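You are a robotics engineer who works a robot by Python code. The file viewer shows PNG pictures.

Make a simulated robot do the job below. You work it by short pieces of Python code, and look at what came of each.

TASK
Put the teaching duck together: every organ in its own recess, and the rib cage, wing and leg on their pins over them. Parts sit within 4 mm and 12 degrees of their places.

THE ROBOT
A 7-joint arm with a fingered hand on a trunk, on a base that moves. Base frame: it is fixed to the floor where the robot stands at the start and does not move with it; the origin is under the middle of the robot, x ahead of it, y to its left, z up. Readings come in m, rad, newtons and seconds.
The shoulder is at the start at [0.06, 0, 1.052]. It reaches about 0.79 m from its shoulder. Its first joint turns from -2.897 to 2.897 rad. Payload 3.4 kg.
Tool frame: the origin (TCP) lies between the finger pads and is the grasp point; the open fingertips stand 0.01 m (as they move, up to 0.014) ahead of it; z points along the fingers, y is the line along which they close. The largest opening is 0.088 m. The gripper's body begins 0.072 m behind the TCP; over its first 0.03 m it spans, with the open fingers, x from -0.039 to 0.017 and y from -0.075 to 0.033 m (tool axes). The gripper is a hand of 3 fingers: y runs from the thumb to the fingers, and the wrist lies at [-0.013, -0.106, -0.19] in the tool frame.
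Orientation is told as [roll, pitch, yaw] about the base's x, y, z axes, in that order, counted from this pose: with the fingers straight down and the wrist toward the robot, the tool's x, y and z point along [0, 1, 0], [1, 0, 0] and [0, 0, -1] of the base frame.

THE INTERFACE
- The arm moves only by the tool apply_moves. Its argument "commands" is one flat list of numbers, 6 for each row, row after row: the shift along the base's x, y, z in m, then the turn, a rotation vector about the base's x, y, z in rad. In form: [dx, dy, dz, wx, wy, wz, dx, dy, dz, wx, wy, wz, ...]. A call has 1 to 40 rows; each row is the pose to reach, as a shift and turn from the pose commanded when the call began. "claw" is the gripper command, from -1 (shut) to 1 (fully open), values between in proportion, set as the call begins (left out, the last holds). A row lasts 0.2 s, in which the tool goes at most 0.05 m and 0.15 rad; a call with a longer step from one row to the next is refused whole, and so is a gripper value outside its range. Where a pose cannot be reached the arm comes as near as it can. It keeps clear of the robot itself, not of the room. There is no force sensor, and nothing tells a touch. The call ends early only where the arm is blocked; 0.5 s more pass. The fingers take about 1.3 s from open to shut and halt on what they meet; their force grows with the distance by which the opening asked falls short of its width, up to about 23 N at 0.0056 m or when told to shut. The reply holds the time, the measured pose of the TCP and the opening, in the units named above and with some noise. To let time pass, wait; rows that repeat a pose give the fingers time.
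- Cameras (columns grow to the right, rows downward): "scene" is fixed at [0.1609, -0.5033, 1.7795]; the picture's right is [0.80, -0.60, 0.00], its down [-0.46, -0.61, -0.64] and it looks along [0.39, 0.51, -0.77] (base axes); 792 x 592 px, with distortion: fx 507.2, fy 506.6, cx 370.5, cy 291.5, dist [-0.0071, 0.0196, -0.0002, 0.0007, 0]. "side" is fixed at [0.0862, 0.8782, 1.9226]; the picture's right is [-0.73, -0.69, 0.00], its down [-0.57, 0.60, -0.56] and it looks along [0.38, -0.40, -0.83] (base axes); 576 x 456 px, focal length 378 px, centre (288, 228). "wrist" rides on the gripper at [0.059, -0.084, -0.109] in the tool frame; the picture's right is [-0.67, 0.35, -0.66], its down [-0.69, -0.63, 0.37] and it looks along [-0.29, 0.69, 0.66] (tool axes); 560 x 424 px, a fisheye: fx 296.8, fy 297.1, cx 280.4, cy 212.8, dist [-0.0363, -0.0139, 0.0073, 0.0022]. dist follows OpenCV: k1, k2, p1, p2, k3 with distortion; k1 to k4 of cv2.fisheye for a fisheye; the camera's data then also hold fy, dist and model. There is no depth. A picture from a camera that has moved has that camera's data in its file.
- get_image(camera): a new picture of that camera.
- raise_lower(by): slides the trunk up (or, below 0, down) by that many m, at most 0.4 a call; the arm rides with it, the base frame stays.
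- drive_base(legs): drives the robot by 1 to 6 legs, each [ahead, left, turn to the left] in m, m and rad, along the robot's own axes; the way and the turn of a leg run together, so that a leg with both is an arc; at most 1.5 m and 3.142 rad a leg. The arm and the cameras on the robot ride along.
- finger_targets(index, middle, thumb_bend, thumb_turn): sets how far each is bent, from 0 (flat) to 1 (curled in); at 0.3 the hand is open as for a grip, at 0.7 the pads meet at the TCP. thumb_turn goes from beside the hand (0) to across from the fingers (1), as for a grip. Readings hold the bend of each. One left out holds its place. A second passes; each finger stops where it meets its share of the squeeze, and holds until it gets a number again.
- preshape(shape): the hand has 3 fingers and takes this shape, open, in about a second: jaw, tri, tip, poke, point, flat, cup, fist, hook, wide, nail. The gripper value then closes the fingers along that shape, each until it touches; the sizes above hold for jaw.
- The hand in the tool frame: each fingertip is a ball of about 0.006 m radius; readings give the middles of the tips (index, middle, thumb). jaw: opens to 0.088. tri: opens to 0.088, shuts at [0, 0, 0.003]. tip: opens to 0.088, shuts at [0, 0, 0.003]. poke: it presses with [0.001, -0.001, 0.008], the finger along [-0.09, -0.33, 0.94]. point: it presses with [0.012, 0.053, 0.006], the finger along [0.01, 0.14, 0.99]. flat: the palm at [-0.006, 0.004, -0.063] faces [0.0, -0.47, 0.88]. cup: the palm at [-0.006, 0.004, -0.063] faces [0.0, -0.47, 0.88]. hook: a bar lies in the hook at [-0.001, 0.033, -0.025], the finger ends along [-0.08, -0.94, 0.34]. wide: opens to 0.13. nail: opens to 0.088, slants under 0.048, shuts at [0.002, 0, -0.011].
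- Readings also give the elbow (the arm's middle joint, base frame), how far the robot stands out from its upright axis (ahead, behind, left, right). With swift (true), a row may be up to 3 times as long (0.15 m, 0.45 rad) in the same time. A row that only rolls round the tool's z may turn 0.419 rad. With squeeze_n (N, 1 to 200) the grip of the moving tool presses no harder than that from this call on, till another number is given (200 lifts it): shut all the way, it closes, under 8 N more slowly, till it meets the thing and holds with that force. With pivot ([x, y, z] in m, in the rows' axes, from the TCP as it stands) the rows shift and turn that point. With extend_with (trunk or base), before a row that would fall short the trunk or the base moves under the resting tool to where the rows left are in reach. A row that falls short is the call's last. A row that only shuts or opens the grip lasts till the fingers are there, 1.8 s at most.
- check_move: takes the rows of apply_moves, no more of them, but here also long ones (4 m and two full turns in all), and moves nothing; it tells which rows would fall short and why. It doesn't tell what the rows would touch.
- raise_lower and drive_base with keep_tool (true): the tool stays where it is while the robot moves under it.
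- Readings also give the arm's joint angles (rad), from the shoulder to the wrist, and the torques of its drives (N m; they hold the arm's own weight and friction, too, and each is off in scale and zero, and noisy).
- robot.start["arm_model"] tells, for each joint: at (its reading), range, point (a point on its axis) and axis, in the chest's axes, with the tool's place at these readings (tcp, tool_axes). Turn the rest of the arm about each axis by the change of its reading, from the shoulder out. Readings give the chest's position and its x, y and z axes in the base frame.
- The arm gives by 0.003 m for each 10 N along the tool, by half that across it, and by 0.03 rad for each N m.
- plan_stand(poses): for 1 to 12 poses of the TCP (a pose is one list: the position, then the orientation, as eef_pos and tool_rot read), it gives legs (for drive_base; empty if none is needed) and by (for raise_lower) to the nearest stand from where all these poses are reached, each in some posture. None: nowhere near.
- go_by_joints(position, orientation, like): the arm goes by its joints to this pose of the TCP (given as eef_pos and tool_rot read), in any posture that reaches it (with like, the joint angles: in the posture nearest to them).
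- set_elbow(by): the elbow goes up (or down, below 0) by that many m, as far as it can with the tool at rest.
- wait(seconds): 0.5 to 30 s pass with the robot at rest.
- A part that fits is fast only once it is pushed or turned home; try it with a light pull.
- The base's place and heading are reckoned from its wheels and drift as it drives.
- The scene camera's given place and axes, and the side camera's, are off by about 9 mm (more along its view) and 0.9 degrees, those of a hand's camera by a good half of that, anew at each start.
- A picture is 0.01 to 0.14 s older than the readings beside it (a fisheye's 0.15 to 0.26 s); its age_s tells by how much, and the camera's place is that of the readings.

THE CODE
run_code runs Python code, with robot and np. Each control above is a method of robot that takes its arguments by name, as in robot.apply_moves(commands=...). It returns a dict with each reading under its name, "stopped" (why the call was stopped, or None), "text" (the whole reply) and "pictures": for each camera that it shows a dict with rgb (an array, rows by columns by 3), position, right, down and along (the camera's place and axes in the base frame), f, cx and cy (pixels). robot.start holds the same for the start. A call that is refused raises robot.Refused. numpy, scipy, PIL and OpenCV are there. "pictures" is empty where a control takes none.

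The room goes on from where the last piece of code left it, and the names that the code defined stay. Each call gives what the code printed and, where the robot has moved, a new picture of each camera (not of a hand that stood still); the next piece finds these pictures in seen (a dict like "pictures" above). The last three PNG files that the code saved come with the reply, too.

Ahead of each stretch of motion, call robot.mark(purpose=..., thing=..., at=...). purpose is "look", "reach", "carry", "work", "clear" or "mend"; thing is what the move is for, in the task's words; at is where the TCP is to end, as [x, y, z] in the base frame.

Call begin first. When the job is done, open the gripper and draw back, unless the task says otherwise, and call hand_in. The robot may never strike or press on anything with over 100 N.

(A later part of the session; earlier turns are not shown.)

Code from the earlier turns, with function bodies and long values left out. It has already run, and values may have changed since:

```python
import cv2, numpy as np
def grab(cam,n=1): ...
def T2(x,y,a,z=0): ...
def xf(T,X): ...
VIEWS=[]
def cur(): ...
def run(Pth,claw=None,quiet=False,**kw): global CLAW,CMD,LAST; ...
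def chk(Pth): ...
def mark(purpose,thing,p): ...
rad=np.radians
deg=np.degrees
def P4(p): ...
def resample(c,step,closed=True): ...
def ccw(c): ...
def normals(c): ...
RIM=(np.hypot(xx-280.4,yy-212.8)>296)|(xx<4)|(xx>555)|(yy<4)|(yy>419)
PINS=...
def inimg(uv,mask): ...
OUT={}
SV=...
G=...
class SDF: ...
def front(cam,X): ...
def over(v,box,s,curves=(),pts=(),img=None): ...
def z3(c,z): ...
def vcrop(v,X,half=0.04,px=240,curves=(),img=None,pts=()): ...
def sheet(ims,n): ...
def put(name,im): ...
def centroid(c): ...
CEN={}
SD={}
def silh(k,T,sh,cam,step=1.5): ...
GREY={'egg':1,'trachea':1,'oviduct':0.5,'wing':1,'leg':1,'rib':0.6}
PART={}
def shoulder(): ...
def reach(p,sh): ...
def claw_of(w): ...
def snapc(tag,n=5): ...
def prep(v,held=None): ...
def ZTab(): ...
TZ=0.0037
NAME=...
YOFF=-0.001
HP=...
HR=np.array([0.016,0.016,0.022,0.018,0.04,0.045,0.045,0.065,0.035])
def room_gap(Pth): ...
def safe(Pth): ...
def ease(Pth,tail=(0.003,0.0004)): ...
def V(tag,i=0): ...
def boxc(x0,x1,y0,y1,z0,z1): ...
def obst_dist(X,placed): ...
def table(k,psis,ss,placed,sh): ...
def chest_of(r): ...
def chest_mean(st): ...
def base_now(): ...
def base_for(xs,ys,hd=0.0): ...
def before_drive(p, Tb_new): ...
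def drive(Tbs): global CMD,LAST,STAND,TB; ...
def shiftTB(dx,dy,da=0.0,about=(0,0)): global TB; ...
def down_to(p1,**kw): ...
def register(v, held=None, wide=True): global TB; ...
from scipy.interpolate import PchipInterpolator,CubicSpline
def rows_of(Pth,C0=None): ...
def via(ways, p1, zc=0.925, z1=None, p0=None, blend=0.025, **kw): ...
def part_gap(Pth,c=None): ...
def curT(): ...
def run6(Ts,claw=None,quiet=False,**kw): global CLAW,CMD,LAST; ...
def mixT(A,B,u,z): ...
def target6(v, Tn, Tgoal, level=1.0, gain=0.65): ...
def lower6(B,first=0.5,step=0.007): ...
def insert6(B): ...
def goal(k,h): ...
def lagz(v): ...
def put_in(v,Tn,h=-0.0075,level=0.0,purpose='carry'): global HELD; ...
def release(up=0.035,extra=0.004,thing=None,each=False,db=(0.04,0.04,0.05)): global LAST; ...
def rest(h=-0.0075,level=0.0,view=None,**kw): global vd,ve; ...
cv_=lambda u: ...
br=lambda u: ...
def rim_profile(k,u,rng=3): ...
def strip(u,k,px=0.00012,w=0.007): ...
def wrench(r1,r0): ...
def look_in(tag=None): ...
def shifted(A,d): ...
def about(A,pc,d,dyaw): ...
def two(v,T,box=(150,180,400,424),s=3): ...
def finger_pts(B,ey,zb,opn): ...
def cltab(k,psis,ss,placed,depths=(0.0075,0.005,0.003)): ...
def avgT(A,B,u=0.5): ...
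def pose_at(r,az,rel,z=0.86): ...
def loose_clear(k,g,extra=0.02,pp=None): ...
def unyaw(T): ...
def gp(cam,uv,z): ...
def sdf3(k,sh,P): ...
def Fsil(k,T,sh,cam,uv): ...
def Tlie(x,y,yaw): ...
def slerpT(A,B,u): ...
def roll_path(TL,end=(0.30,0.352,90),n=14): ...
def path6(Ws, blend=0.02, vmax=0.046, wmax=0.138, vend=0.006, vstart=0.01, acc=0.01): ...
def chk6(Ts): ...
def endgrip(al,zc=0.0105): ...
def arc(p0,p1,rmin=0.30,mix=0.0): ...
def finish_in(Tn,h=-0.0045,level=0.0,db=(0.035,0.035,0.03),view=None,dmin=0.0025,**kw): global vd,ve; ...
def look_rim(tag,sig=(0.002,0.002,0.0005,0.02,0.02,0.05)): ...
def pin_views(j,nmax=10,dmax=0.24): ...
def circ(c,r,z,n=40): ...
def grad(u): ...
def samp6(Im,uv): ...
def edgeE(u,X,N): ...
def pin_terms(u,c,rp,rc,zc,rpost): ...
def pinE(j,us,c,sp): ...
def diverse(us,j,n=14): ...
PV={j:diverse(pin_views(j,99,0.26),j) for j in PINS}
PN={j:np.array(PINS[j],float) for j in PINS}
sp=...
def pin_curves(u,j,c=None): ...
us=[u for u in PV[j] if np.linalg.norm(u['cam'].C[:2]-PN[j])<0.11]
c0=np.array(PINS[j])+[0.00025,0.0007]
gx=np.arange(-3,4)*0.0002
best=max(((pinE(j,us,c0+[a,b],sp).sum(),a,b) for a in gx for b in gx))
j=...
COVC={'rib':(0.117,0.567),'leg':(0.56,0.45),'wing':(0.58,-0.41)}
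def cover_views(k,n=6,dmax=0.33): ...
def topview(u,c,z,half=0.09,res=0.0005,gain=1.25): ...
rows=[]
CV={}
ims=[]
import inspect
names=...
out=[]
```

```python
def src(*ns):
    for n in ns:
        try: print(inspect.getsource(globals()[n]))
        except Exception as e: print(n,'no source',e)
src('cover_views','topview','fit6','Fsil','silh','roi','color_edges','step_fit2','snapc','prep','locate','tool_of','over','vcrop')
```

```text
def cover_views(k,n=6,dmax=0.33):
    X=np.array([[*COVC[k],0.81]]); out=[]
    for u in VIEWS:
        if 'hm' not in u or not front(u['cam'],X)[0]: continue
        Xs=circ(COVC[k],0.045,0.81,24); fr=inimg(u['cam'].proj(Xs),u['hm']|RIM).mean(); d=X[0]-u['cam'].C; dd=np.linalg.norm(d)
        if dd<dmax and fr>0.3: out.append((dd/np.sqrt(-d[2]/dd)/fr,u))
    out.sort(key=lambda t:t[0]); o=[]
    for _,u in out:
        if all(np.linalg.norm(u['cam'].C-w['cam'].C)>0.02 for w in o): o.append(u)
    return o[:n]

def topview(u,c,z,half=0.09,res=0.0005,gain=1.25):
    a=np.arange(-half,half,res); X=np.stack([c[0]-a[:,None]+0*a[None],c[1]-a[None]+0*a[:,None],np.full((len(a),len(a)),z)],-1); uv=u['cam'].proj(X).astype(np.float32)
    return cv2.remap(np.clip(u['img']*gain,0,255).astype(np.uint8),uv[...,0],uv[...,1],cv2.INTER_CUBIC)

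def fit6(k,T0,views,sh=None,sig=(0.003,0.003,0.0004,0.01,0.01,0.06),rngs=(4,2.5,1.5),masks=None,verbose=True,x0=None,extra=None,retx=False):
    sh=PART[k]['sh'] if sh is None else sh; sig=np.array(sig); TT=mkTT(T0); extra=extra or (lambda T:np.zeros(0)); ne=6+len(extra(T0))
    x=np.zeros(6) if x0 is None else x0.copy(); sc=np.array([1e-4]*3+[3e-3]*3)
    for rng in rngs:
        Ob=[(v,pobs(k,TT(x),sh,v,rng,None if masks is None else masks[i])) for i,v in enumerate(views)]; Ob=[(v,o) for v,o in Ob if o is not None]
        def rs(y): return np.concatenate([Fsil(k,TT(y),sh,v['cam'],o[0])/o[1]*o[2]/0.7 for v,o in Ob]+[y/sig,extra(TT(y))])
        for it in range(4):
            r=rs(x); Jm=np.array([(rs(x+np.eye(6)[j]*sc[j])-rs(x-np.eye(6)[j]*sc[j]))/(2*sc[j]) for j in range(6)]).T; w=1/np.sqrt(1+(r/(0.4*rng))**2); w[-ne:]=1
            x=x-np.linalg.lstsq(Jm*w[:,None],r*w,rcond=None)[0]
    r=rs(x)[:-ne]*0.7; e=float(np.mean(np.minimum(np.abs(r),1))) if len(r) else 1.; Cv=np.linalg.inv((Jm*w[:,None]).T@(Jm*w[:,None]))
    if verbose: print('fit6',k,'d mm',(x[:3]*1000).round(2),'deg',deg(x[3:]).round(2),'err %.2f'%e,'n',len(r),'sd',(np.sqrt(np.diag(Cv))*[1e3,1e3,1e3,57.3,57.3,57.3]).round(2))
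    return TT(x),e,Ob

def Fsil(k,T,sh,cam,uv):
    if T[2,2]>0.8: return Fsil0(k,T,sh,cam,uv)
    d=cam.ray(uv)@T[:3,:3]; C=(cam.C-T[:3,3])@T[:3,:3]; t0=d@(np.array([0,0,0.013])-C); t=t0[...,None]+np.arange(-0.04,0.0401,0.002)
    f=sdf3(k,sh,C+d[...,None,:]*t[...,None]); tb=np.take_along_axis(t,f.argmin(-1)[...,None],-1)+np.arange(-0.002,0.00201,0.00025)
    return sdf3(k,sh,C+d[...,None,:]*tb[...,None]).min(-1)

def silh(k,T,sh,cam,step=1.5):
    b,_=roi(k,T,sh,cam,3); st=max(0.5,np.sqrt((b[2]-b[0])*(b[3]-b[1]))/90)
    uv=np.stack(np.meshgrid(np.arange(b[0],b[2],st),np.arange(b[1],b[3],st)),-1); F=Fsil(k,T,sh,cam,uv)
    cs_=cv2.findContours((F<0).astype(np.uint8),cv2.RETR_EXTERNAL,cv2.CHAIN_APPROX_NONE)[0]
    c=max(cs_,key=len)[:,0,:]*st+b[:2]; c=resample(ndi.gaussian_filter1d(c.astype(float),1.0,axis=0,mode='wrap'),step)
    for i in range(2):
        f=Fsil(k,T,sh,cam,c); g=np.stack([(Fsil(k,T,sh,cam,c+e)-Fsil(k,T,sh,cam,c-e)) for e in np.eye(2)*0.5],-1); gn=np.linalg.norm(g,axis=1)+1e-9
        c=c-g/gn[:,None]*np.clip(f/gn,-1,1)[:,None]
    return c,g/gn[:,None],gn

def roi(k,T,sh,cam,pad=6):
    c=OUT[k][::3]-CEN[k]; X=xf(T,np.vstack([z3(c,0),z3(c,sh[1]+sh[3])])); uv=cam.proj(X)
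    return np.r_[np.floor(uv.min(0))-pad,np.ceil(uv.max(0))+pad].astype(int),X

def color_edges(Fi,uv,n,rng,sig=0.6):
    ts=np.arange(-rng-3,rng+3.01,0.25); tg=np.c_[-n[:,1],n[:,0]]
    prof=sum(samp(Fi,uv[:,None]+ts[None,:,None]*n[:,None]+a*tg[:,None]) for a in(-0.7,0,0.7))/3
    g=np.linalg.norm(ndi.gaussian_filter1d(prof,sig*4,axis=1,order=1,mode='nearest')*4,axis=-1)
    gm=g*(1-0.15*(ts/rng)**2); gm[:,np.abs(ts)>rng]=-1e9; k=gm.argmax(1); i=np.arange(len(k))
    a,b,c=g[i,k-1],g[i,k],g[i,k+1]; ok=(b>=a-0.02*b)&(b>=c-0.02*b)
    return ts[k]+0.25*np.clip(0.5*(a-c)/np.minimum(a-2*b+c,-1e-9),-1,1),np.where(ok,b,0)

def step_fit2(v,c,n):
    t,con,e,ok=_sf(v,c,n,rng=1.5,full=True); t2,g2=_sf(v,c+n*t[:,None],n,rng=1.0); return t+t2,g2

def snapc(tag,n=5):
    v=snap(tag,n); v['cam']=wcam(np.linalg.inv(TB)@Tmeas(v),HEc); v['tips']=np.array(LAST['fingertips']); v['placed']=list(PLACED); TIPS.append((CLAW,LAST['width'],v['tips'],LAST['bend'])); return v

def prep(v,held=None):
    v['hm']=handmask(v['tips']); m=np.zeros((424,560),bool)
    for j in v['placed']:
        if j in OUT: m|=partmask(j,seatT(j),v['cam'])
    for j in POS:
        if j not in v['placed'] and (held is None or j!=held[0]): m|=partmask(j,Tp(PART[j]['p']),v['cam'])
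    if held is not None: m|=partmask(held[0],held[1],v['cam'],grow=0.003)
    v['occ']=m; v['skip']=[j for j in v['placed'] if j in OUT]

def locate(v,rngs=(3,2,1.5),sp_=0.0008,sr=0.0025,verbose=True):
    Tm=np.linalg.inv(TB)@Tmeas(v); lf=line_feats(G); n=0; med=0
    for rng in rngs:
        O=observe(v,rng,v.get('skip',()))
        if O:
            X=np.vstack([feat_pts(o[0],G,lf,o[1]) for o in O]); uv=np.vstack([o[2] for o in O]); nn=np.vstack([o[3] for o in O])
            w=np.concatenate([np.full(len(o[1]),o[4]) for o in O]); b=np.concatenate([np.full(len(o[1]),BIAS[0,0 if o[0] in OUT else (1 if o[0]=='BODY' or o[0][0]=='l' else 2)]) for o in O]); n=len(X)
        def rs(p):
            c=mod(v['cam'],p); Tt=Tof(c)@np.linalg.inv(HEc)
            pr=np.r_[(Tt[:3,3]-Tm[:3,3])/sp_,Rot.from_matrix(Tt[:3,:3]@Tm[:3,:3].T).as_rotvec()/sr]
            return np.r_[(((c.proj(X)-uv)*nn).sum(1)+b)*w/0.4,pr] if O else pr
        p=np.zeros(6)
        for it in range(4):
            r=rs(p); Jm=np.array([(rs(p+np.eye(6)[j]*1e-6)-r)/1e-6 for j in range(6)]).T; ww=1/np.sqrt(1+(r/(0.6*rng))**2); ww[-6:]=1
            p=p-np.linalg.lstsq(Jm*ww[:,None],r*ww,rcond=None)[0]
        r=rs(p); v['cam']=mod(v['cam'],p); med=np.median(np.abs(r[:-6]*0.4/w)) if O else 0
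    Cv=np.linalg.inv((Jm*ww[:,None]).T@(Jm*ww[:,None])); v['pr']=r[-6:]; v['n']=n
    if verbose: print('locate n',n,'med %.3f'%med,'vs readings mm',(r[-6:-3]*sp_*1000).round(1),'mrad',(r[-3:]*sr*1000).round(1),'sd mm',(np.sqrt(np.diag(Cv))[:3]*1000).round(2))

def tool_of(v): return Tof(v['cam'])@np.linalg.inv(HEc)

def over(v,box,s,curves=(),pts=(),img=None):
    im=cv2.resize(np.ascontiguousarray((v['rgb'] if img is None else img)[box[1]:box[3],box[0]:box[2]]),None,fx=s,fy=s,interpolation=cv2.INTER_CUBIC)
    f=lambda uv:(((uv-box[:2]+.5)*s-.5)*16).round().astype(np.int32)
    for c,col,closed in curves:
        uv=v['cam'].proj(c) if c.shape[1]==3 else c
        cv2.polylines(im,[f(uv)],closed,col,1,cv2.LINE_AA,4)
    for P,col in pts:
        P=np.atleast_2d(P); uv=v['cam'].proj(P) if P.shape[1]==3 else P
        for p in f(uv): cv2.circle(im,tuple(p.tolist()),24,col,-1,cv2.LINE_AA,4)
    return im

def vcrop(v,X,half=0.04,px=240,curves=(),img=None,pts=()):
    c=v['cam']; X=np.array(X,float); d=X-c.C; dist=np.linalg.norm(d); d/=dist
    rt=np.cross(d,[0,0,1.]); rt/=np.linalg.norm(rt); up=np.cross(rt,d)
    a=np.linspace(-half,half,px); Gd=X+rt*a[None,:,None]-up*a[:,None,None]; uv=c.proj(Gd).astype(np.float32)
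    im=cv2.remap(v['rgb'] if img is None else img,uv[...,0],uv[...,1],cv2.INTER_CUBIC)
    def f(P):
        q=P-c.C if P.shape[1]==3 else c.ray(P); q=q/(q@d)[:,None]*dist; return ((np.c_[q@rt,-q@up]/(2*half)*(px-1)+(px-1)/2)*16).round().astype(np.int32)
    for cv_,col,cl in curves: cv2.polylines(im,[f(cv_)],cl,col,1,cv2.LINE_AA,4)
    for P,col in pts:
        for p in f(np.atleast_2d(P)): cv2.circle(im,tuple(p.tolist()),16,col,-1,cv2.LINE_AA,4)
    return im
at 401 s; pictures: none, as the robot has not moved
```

```python
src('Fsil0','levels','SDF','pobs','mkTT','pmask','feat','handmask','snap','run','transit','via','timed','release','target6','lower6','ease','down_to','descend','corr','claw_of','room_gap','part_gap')
print(COVC)
us=cover_views('leg'); print([[i for i,w in enumerate(VIEWS) if w is u] for u in us])
put('a.png',sheet([topview(u,COVC['leg'],0.811,half=0.11,res=0.0005) for u in us],3))
```

```text
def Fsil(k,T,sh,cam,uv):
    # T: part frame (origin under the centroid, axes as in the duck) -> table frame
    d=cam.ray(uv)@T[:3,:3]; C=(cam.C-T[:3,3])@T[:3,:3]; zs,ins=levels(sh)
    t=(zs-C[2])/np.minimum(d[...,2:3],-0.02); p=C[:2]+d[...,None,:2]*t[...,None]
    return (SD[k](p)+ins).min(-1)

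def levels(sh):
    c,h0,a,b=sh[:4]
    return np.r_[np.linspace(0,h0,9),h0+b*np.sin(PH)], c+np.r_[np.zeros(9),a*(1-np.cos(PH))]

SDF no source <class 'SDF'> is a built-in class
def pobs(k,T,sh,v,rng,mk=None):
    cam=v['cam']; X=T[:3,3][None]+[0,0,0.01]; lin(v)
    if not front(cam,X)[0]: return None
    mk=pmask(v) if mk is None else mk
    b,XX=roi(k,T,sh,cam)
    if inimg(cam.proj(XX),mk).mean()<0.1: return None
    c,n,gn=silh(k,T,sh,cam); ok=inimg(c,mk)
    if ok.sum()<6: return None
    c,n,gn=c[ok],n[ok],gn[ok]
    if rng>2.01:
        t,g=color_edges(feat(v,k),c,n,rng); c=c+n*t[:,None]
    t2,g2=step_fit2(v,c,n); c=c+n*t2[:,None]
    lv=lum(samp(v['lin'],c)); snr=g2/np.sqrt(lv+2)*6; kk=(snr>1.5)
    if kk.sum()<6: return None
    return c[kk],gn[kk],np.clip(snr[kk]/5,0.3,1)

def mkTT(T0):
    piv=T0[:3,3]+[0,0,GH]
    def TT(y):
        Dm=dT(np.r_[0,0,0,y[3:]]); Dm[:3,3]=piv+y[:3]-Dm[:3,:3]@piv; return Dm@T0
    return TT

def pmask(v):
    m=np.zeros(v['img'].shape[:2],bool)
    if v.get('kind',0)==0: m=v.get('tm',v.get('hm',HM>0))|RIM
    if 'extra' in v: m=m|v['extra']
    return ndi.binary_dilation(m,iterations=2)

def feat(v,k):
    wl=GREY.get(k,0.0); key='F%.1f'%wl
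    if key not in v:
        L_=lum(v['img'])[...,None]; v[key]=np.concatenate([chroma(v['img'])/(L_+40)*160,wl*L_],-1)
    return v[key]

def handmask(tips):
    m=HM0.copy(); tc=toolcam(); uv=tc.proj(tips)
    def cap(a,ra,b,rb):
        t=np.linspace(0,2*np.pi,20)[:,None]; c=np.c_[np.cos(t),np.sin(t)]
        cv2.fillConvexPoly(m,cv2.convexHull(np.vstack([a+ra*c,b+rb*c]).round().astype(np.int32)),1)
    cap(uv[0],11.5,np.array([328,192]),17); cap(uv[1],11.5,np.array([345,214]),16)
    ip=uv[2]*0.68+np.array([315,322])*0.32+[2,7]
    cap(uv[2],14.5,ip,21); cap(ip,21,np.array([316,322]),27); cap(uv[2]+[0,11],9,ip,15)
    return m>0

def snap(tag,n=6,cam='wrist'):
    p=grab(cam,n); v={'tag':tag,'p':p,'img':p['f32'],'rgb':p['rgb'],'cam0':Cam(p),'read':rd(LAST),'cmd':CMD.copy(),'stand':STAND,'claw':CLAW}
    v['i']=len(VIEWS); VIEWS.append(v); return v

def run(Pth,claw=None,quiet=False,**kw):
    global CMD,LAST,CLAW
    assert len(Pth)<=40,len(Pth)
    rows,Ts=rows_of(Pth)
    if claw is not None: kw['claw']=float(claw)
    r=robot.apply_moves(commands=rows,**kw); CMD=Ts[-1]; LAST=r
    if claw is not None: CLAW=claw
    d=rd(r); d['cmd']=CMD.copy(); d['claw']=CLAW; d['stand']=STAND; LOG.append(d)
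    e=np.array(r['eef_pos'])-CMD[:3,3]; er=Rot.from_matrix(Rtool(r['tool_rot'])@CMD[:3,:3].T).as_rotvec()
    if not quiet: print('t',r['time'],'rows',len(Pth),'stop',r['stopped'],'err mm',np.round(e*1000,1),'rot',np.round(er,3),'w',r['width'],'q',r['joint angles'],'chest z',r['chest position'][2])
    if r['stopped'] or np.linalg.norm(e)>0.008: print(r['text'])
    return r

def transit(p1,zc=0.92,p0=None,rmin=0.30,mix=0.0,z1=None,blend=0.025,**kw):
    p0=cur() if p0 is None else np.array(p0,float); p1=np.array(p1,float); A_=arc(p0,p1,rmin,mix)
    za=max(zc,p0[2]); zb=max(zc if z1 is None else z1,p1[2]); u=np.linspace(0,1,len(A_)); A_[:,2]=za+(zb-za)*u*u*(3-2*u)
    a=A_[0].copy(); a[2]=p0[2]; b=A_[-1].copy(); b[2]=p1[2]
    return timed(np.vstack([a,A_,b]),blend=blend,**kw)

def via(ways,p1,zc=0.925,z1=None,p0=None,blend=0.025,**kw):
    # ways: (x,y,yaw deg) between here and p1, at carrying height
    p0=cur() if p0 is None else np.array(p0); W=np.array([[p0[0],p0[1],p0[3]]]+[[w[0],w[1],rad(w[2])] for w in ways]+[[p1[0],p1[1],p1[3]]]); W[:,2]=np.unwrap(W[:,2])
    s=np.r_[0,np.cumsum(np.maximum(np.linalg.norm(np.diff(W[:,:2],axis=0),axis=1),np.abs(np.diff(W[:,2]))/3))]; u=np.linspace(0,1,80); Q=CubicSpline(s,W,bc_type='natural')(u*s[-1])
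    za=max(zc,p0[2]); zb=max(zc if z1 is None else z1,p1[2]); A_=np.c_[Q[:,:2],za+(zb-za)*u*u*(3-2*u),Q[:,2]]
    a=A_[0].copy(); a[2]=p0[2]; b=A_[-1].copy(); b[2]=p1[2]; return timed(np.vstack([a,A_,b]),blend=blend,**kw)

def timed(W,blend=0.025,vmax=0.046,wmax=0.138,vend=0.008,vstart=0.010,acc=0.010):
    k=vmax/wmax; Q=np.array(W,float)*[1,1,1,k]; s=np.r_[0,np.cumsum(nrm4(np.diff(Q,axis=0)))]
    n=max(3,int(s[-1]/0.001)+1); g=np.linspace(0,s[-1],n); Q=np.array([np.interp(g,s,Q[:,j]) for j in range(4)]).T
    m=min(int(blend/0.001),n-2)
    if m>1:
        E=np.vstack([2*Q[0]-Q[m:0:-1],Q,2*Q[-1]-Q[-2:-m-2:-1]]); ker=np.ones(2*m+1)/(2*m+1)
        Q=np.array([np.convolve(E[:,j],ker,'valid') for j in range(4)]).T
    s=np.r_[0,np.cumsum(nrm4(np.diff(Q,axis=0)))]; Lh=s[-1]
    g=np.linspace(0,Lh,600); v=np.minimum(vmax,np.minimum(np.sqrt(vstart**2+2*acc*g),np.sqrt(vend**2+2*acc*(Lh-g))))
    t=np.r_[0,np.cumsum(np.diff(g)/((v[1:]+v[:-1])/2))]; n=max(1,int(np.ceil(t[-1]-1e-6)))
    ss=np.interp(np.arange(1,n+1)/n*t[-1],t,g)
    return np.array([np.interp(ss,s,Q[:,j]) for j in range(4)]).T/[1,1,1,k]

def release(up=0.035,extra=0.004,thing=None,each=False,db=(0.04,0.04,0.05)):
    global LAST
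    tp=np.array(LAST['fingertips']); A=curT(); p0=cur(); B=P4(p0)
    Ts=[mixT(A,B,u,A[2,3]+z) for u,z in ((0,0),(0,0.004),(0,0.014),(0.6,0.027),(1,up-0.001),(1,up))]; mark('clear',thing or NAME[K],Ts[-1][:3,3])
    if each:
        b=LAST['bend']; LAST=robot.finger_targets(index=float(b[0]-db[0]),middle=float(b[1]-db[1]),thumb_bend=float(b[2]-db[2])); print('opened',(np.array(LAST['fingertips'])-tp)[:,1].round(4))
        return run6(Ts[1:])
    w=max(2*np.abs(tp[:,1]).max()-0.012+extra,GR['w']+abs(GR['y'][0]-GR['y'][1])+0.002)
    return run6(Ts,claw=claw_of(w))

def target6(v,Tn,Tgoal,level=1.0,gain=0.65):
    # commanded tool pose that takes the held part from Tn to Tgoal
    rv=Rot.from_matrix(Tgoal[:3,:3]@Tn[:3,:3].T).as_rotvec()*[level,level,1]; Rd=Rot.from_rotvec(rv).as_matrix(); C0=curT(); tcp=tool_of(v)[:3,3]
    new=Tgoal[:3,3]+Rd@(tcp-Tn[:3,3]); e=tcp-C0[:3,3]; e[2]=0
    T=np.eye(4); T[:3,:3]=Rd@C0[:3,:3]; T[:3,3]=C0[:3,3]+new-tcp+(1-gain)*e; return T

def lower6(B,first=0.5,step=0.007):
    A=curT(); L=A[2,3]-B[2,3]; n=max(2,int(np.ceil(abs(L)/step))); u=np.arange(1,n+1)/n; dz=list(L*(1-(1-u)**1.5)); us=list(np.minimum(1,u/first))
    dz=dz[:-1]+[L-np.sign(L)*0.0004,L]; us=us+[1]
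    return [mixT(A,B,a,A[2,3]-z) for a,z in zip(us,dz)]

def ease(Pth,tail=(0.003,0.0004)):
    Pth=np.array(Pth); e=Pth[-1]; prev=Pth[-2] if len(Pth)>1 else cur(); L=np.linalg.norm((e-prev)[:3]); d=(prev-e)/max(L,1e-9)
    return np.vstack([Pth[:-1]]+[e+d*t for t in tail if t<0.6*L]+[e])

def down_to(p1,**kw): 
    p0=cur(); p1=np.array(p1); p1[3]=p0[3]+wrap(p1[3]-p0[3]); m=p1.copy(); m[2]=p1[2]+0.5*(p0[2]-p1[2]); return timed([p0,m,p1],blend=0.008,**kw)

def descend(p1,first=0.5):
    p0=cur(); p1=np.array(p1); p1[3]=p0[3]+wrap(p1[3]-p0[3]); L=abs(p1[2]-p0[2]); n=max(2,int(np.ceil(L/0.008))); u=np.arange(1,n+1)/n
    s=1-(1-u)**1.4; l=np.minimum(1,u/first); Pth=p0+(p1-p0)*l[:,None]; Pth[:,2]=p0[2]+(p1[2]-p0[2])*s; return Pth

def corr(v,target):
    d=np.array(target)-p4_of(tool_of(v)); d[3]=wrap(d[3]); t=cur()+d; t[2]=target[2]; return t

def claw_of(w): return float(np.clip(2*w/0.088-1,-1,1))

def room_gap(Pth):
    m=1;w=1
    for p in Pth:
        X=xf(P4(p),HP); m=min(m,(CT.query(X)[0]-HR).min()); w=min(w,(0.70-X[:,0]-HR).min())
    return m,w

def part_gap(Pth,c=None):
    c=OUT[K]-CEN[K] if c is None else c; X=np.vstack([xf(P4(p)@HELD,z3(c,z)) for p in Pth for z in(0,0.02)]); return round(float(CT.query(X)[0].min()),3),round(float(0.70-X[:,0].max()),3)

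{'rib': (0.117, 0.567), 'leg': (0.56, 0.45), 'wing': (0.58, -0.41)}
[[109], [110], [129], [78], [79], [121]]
at 401 s; pictures: a.png
```

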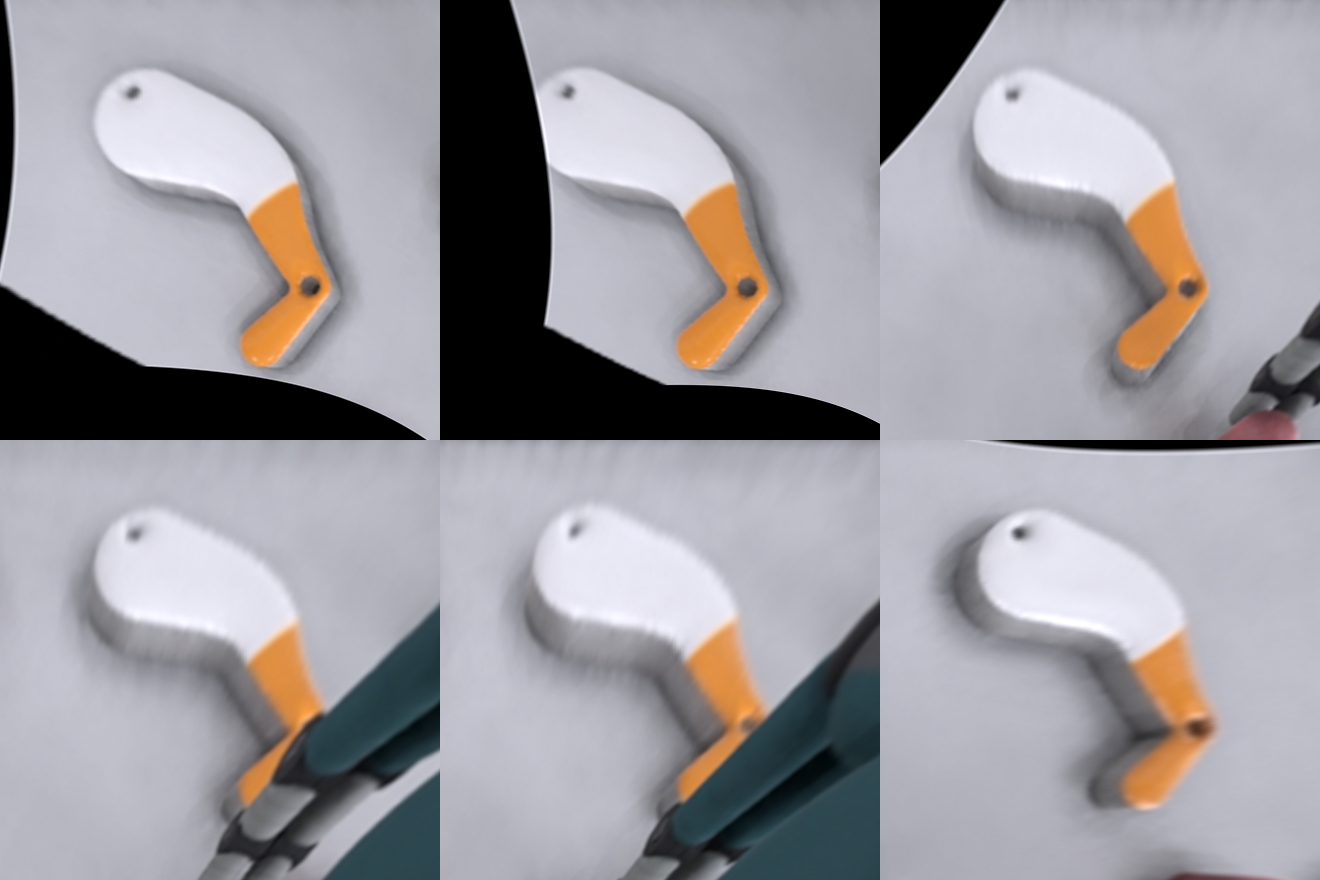

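```python
ps=grab('scene',4); pd=grab('side',4); pw=grab('wrist',3)
put('a.png',cv2.resize(ps['rgb'],None,fx=1.7,fy=1.7,interpolation=cv2.INTER_CUBIC))
put('b.png',cv2.resize(pd['rgb'],None,fx=2,fy=2,interpolation=cv2.INTER_CUBIC))
us=cover_views('rib'); print([[i for i,w in enumerate(VIEWS) if w is u] for u in us])
put('c.png',sheet([topview(u,COVC['rib'],0.811,half=0.09,res=0.0004) for u in us],3))
```

```text
[[97], [96], [83]]
at 401 s; pictures: a.png, b.png, c.png
```

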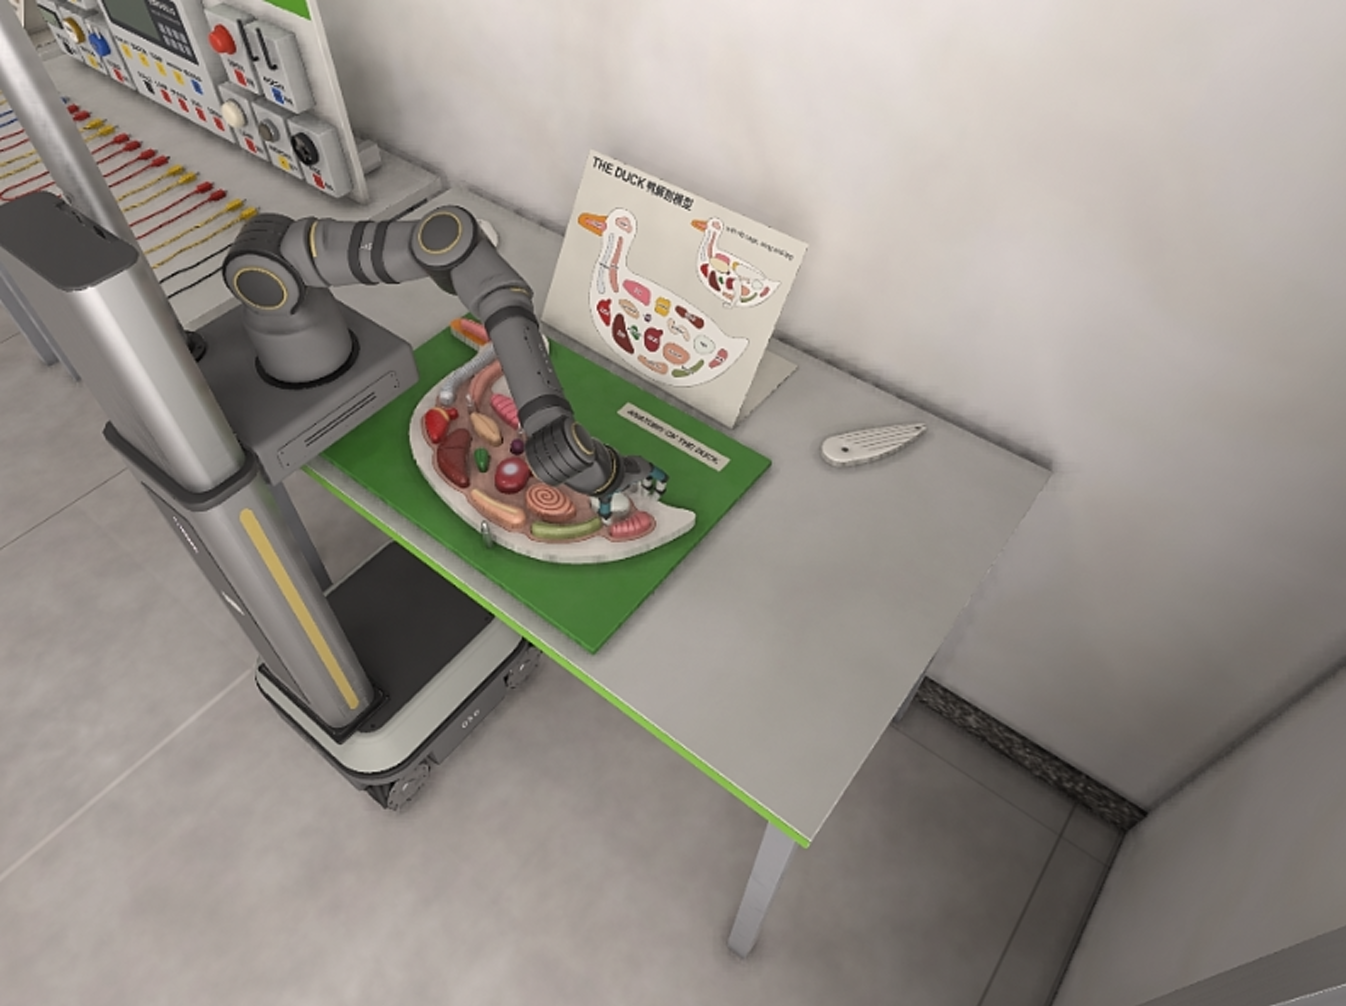

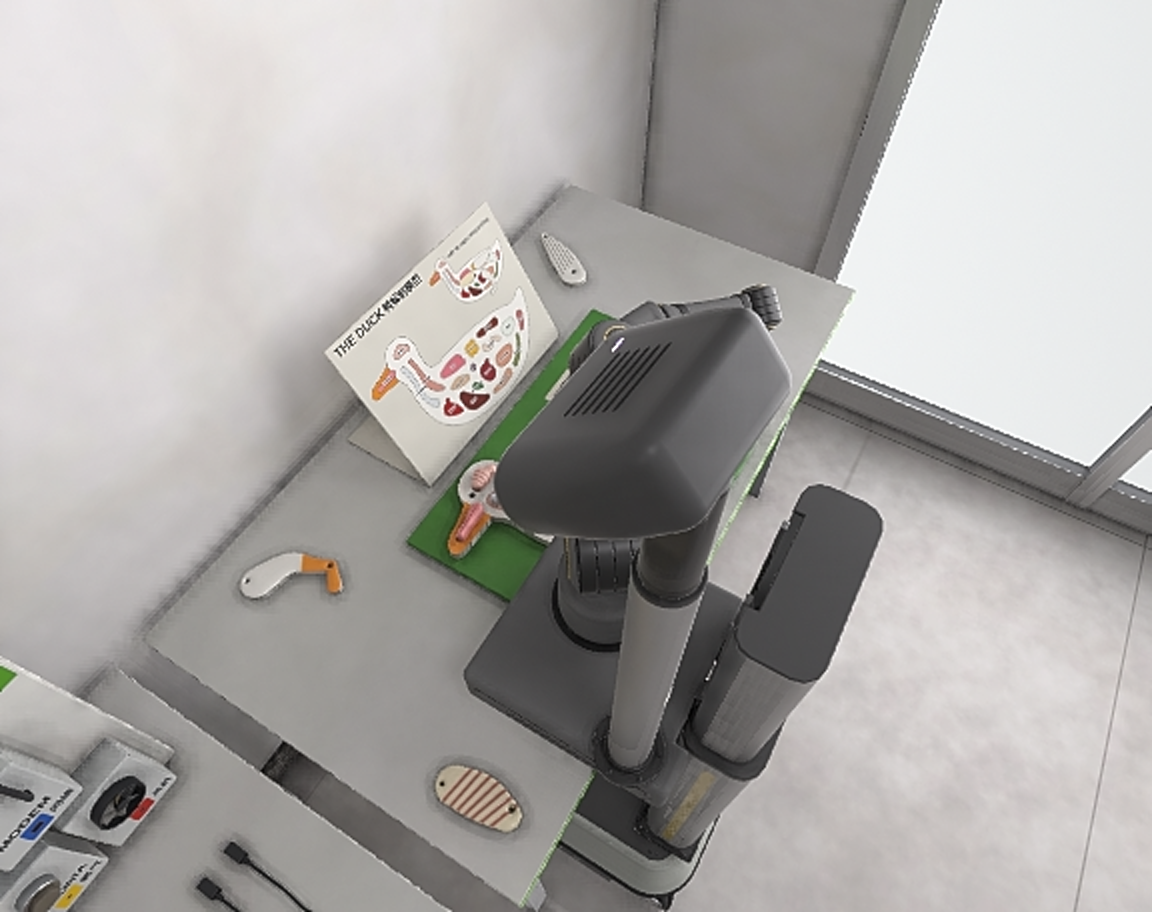

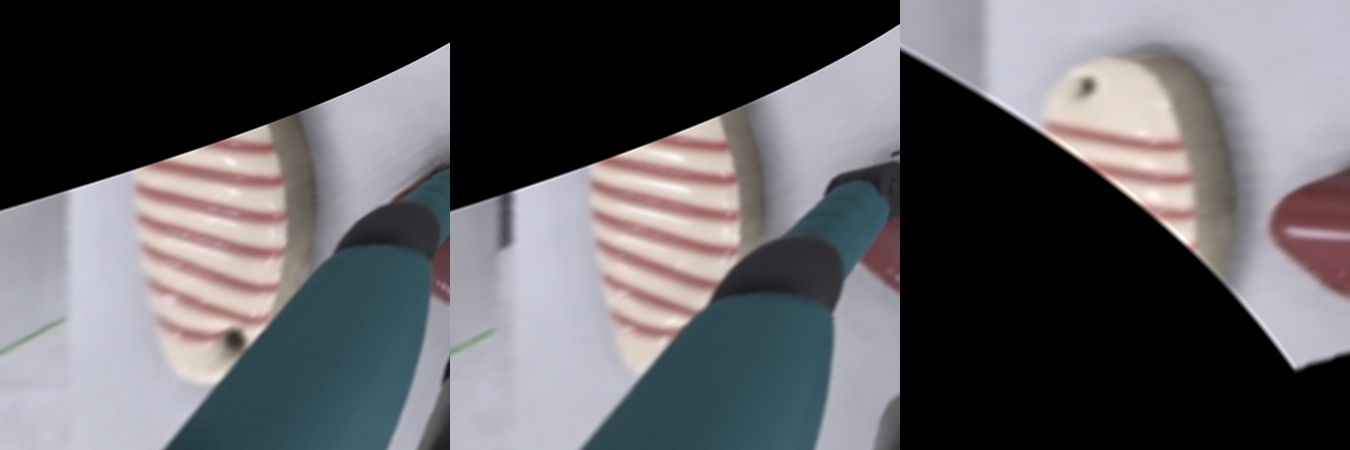

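```python
ims=[topview(SV[1],COVC[k],0.811,half=0.10,res=0.0005,gain=1.0) for k in('rib','leg','wing')]+[topview(SV[0],COVC[k],0.811,half=0.10,res=0.0005,gain=1.0) for k in('rib','leg','wing')]
put('a.png',sheet(ims,3))
# card's small picture in the best hand views
Xc=np.array([0.58,-0.12,0.99]); best=[]
for u in VIEWS:
    if 'hm' not in u: continue
    if front(u['cam'],Xc[None])[0]:
        uv=u['cam'].proj(Xc[None])[0]
        if 20<uv[0]<540 and 20<uv[1]<400 and not u['hm'][int(uv[1]),int(uv[0])]: best.append((np.linalg.norm(Xc-u['cam'].C),u['i']))
print(sorted(best)[:5])
put('b.png',cv2.resize(ps['rgb'][110:200,395:485],None,fx=9,fy=9,interpolation=cv2.INTER_CUBIC))
print(PINS if 'PINS' in globals() else PN)
```

```text
[(np.float64(0.43470857348807973), 41), (np.float64(0.4361435392231528), 40), (np.float64(0.43716775619832643), 39), (np.float64(0.5031502753174643), 117), (np.float64(0.507015140246403), 120)]
{'rib1': (np.float64(0.22254149933978765), np.float64(0.10643423318668496)), 'rib2': (np.float64(0.2284132238865541), np.float64(0.0044500696766023315)), 'wing1': (np.float64(0.2432871060761093), np.float64(-0.063400513030941)), 'wing2': (np.float64(0.25657242326465485), np.float64(-0.19097290693136212)), 'leg1': (np.float64(0.19208266909155822), np.float64(-0.0755302192482043)), 'leg2': (np.float64(0.06242498380935849), np.float64(-0.08754558419500078))}
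at 401 s; pictures: a.png, b.png
```

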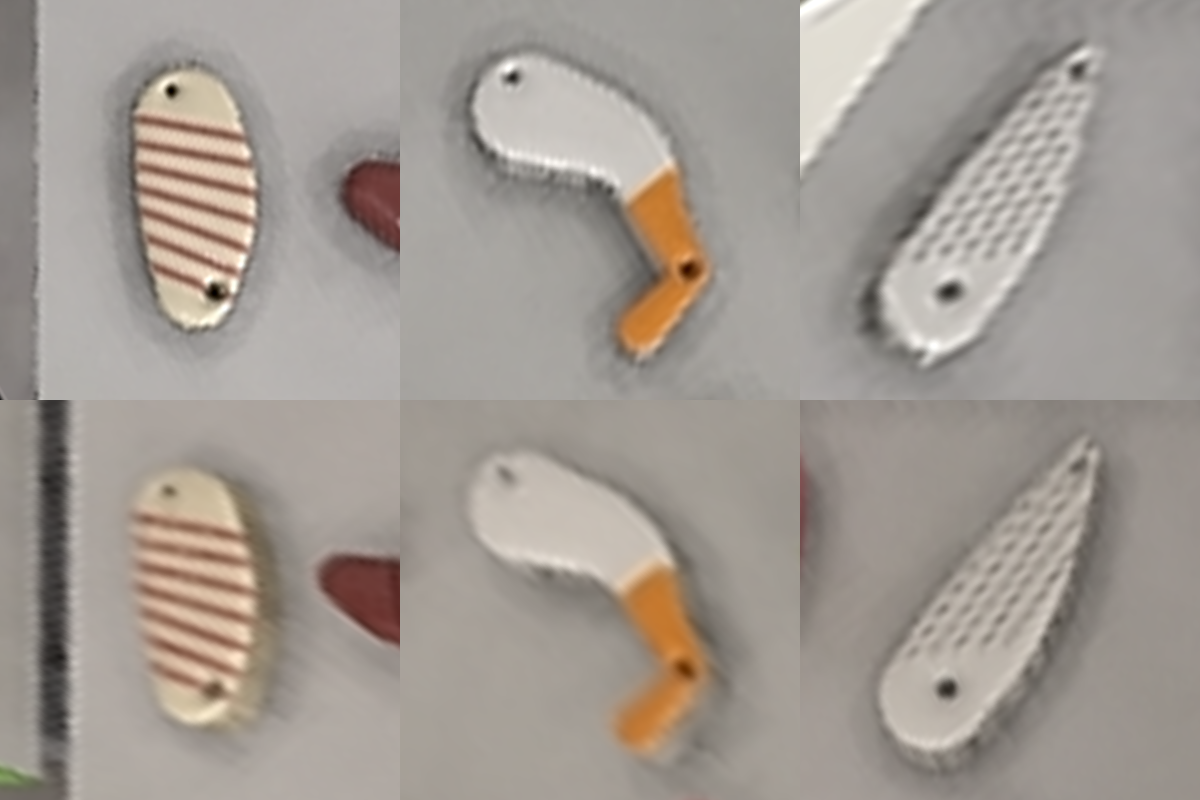

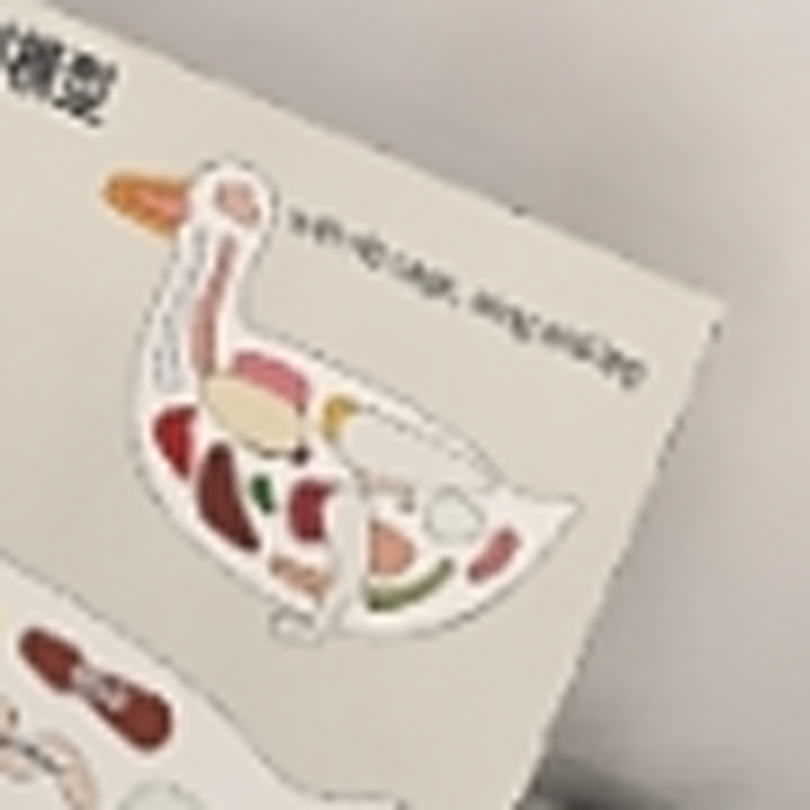

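```python
from scipy.interpolate import splprep, splev
CV={}; CPLACED=[]
NAME.update(rib='rib cage',wing='wing',leg='leg'); GREY.update(rib=0.6,wing=1.0,leg=1.0)
def px2t(P,c,n=400,res=0.0005): P=np.array(P,float); return np.c_[c[0]-(P[:,1]-n/2)*res,c[1]-(P[:,0]-n/2)*res]
def smooth_closed(P,step=0.001):
    P=np.vstack([P,P[:1]]); s=np.r_[0,np.cumsum(np.linalg.norm(np.diff(P,axis=0),axis=1))]; return resample(CubicSpline(s,P,bc_type='periodic')(np.linspace(0,s[-1],800)[:-1]),step)
def cov_init(k,out,big,small,smooth=True):
    o=ccw(smooth_closed(out) if smooth else resample(out,0.001)); c=centroid(o)
    CV[k]=dict(out=o-c,holes=np.array([big,small])-c,rh=np.array([0.005,0.0037]),T=T2(c[0],c[1],0,ZTab()),hz=np.array([0.0105,0.0105]))
    SD[k]=SDF(CV[k]['out']); PART[k]=dict(sh=np.array([0,0.0085,0.003,0.002]))
def outl(k): return CV[k]['out'] if k in CV else OUT[k]-CEN[k]
def roi(k,T,sh,cam,pad=6):
    c=outl(k)[::3]; X=xf(T,np.vstack([z3(c,0),z3(c,sh[1]+sh[3])])); uv=cam.proj(X)
    return np.r_[np.floor(uv.min(0))-pad,np.ceil(uv.max(0))+pad].astype(int),X
def partmask(k,T,cam,shape=(424,560),grow=0.002):
    m=np.zeros(shape,np.uint8); c=outl(k); c=c+normals(c)*(grow-(0 if k in CV else 0.0012))
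    if not front(cam,T[:3,3][None])[0]: return m>0
    for z in np.linspace(0,0.011 if k in CV else 0.023,9): cv2.fillPoly(m,[cam.proj(xf(T,z3(c,z))).round().astype(np.int32)],1)
    return m>0
_prep0=prep if '_prep0' not in globals() else _prep0
def prep(v,held=None):
    _prep0(v,held)
    for j in CV:
        if held is None or j!=held[0]: v['occ']=v['occ']|partmask(j,CV[j]['T'],v['cam'],grow=0.004)
PINOF={'rib':('rib1','rib2'),'wing':('wing1','wing2'),'leg':('leg2','leg1')}
ZCOL=G['ZD']+0.0195
def cgoal(k,h=0.0):
    H=CV[k]['holes']; P=np.array([PINS[j] for j in PINOF[k]]); a=np.arctan2(*(P[1]-P[0])[::-1])-np.arctan2(*(H[1]-H[0])[::-1])
    T=T2(0,0,a,ZCOL+h); T[:2,3]=P.mean(0)-T[:2,:2]@H.mean(0); return T
c=COVC['rib']
cov_init('rib',px2t([(185,66),(210,72),(232,95),(246,130),(255,175),(256,215),(250,260),(237,300),(220,323),(195,329),(172,322),(158,298),(148,255),(139,205),(135,160),(136,115),(143,88),(160,70)],c),*px2t([(216,291),(172,91)],c))
print(CV['rib']['T'][:3,3],CV['rib']['holes'],cgoal('rib')[:3,3],deg(np.arctan2(cgoal('rib')[1,0],cgoal('rib')[0,0])))
def deck_gap(P,extra=None):
    s=shoulder(); lo=np.array([s[0]-0.17,s[1]-0.095,s[2]-0.231]); hi=np.array([s[0]+0.11,s[1]+0.19,s[2]-0.154]); m=1
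    for p in P:
        X=xf(P4(p),HP); m=min(m,(np.linalg.norm(X-np.clip(X,lo,hi),axis=1)-HR).min())
        if extra is not None: X=xf(P4(p),extra); m=min(m,np.linalg.norm(X-np.clip(X,lo,hi),axis=1).min())
    return round(float(m),3)
pk=np.array([*CV['rib']['T'][:2,3],ZTab()+0.0063+TZ+0.030,rad(-86)])
P_=ease(via([(0.30,0.0,-22),(0.40,0.23,-44),(0.36,0.46,-64),(0.23,0.57,-79)],pk,zc=0.915,z1=0.875))
print(len(P_),chk(P_)[:200],room_gap(P_),deck_gap(P_))
for p in P_[::2]: d,rel,az=reach(p,shoulder()); print(p[:3].round(3),round(deg(p[3])),round(d,3),round(deg(rel)))
```

```text
[0.12   0.5697 0.8008] [[-0.0485 -0.0107]
 [ 0.0515  0.0113]] [0.2254 0.0569 0.8523] -99.11225949011074
29 would fall short: row 10, 11, 12, 13, 14, 15, 16, 17, 18, 19, 20, 21, 22, 23, 24, 25, 26, 27, 28, 29 (row 10: joint 4 at its end (1 is at the shoulder); short by 0.023 m and 0.035 rad; another posture (np.float64(0.08077005169410251), np.float64(0.2465118900572378)) 0.034
[ 0.2   -0.228  0.894] -14 0.5 75
[ 0.217 -0.186  0.915] -14 0.456 72
[ 0.251 -0.105  0.913] -17 0.376 64
[ 0.288 -0.023  0.91 ] -21 0.299 50
[0.33  0.056 0.906] -27 0.24 26
[0.37  0.137 0.901] -35 0.214 -7
[0.398 0.222 0.896] -43 0.228 -43
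[0.405 0.311 0.891] -51 0.264 -74
[0.388 0.398 0.886] -58 0.31 -98
[0.348 0.478 0.882] -66 0.355 -120
[0.286 0.543 0.878] -74 0.393 -140
[0.203 0.574 0.876] -81 0.404 -158
[0.131 0.571 0.872] -85 0.395 -172
[0.12  0.57  0.844] -86 0.398 -174
[0.12  0.57  0.841] -86 0.399 -174
at 401 s; pictures: scene, wrist, side
```

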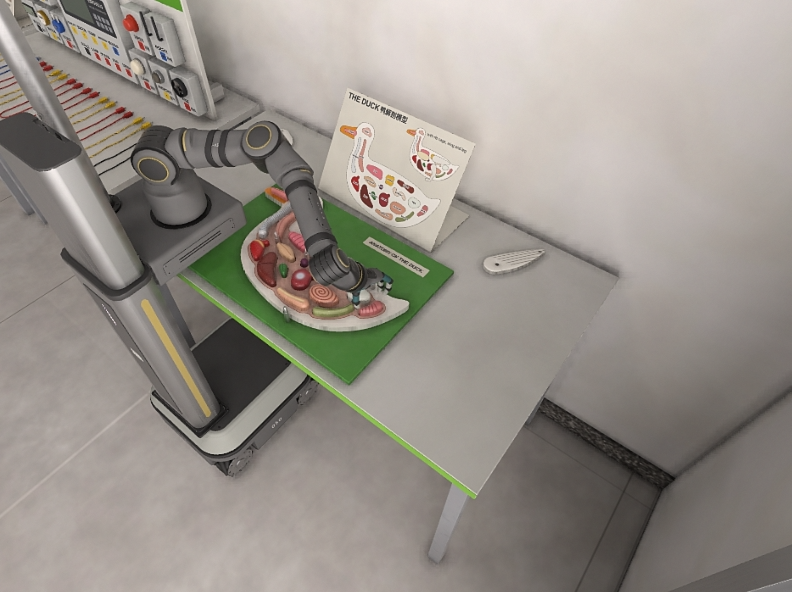

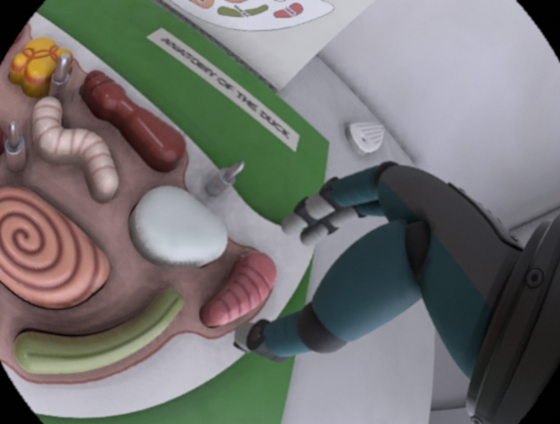

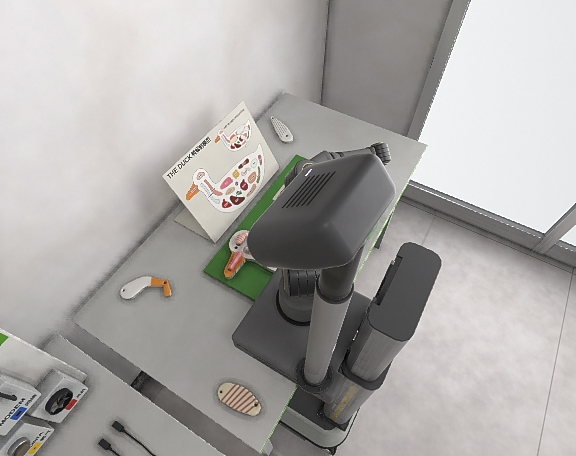

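```python
P_=ease(via([(0.325,-0.03,-48),(0.40,0.21,-78),(0.35,0.46,-86),(0.225,0.565,-86)],pk,zc=0.915,z1=0.875))
print(len(P_),chk(P_)[:200],room_gap(P_),deck_gap(P_))
for p in P_[::2]: d,rel,az=reach(p,shoulder()); print(p[:3].round(3),round(deg(p[3])),round(d,3),round(deg(rel)))
```

```text
29 every row is in reach
fingertips at the last pose, as now bent (base frame): [[0.345, 0.806, 0.836], [0.333, 0.798, 0.837], [0.32, 0.872, 0.838]] (np.float64(0.09234720094818402), np.float64(0.21094045325109775)) 0.034
[ 0.2   -0.228  0.894] -14 0.5 75
[ 0.226 -0.191  0.915] -20 0.452 65
[ 0.274 -0.118  0.913] -33 0.367 42
[ 0.319 -0.041  0.91 ] -46 0.299 13
[0.357 0.04  0.906] -59 0.261 -21
[0.385 0.125 0.901] -70 0.259 -55
[0.4   0.212 0.896] -78 0.283 -84
[0.4   0.302 0.891] -83 0.315 -106
[0.383 0.389 0.886] -85 0.348 -123
[0.344 0.469 0.882] -86 0.377 -137
[0.283 0.534 0.878] -86 0.399 -149
[0.202 0.569 0.876] -86 0.404 -162
[0.13  0.57  0.872] -86 0.395 -172
[0.12  0.57  0.844] -86 0.398 -174
[0.12  0.57  0.841] -86 0.399 -174
at 401 s; pictures: scene, wrist, side
```

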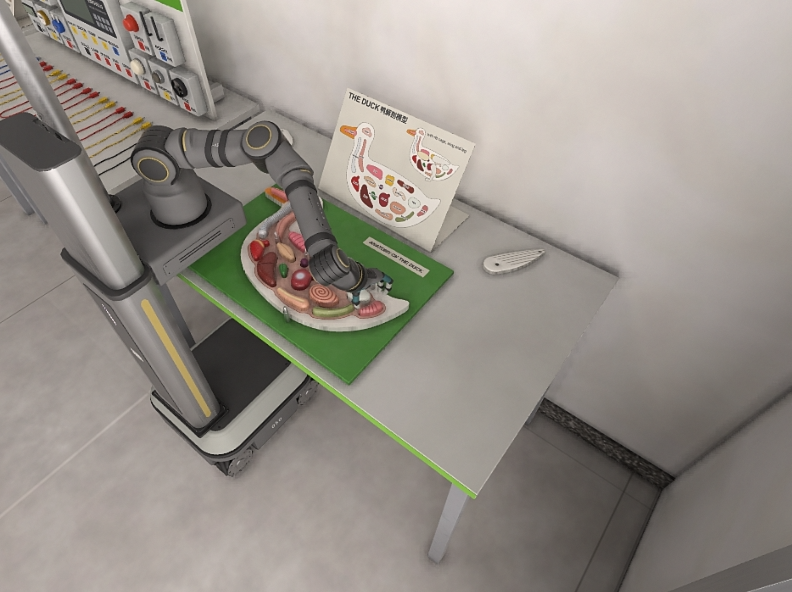

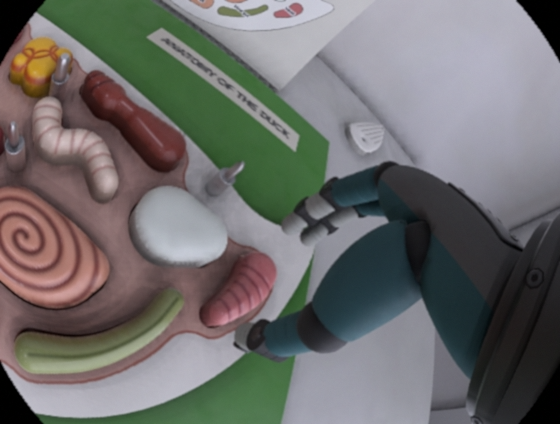

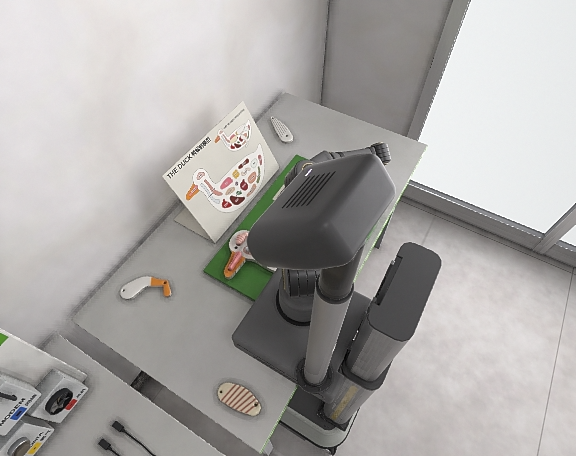

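```python
P_=ease(via([(0.33,-0.03,-49),(0.408,0.21,-79),(0.35,0.46,-86),(0.225,0.565,-86)],pk,zc=0.915,z1=0.875)); safe(P_); K='rib'; GAPK=None
mark('reach','rib cage',pk); r=run(P_,claw=claw_of(0.080),squeeze_n=8); print(r['fingertips'])
v=snapc('hover rib',8); prep(v); v0=v
def hcurves(k,T): return [(xf(T,circ(c,r_,z,32)),(0,255,255),True) for c,r_,z in zip(CV[k]['holes'],CV[k]['rh'],CV[k]['hz'])]
def ccurves(k,T,cam): return [(silh(k,T,PART[k]['sh'],cam)[0],(0,255,0),True)]+hcurves(k,T)
put('a.png',over(v,(60,100,420,400),3.5,ccurves('rib',CV['rib']['T'],v['cam'])))
put('b.png',topview(v,CV['rib']['T'][:2,3],0.8113,half=0.08,res=0.00016,gain=1.1))
```

```text
t 408.1 rows 29 stop None err mm [ 0.  -0.6 -0.3] rot [-0.001  0.004  0.001] w 0.0793 q [-1.831, 0.771, -0.349, 1.869, 0.171, 1.19, 2.88] chest z 1.1085
[[0.0053, 0.0467, 0.0022], [-0.0085, 0.0461, 0.0029], [0.0001, -0.0467, 0.0023]]
at 408 s; pictures: scene, wrist, side, a.png, b.png
```

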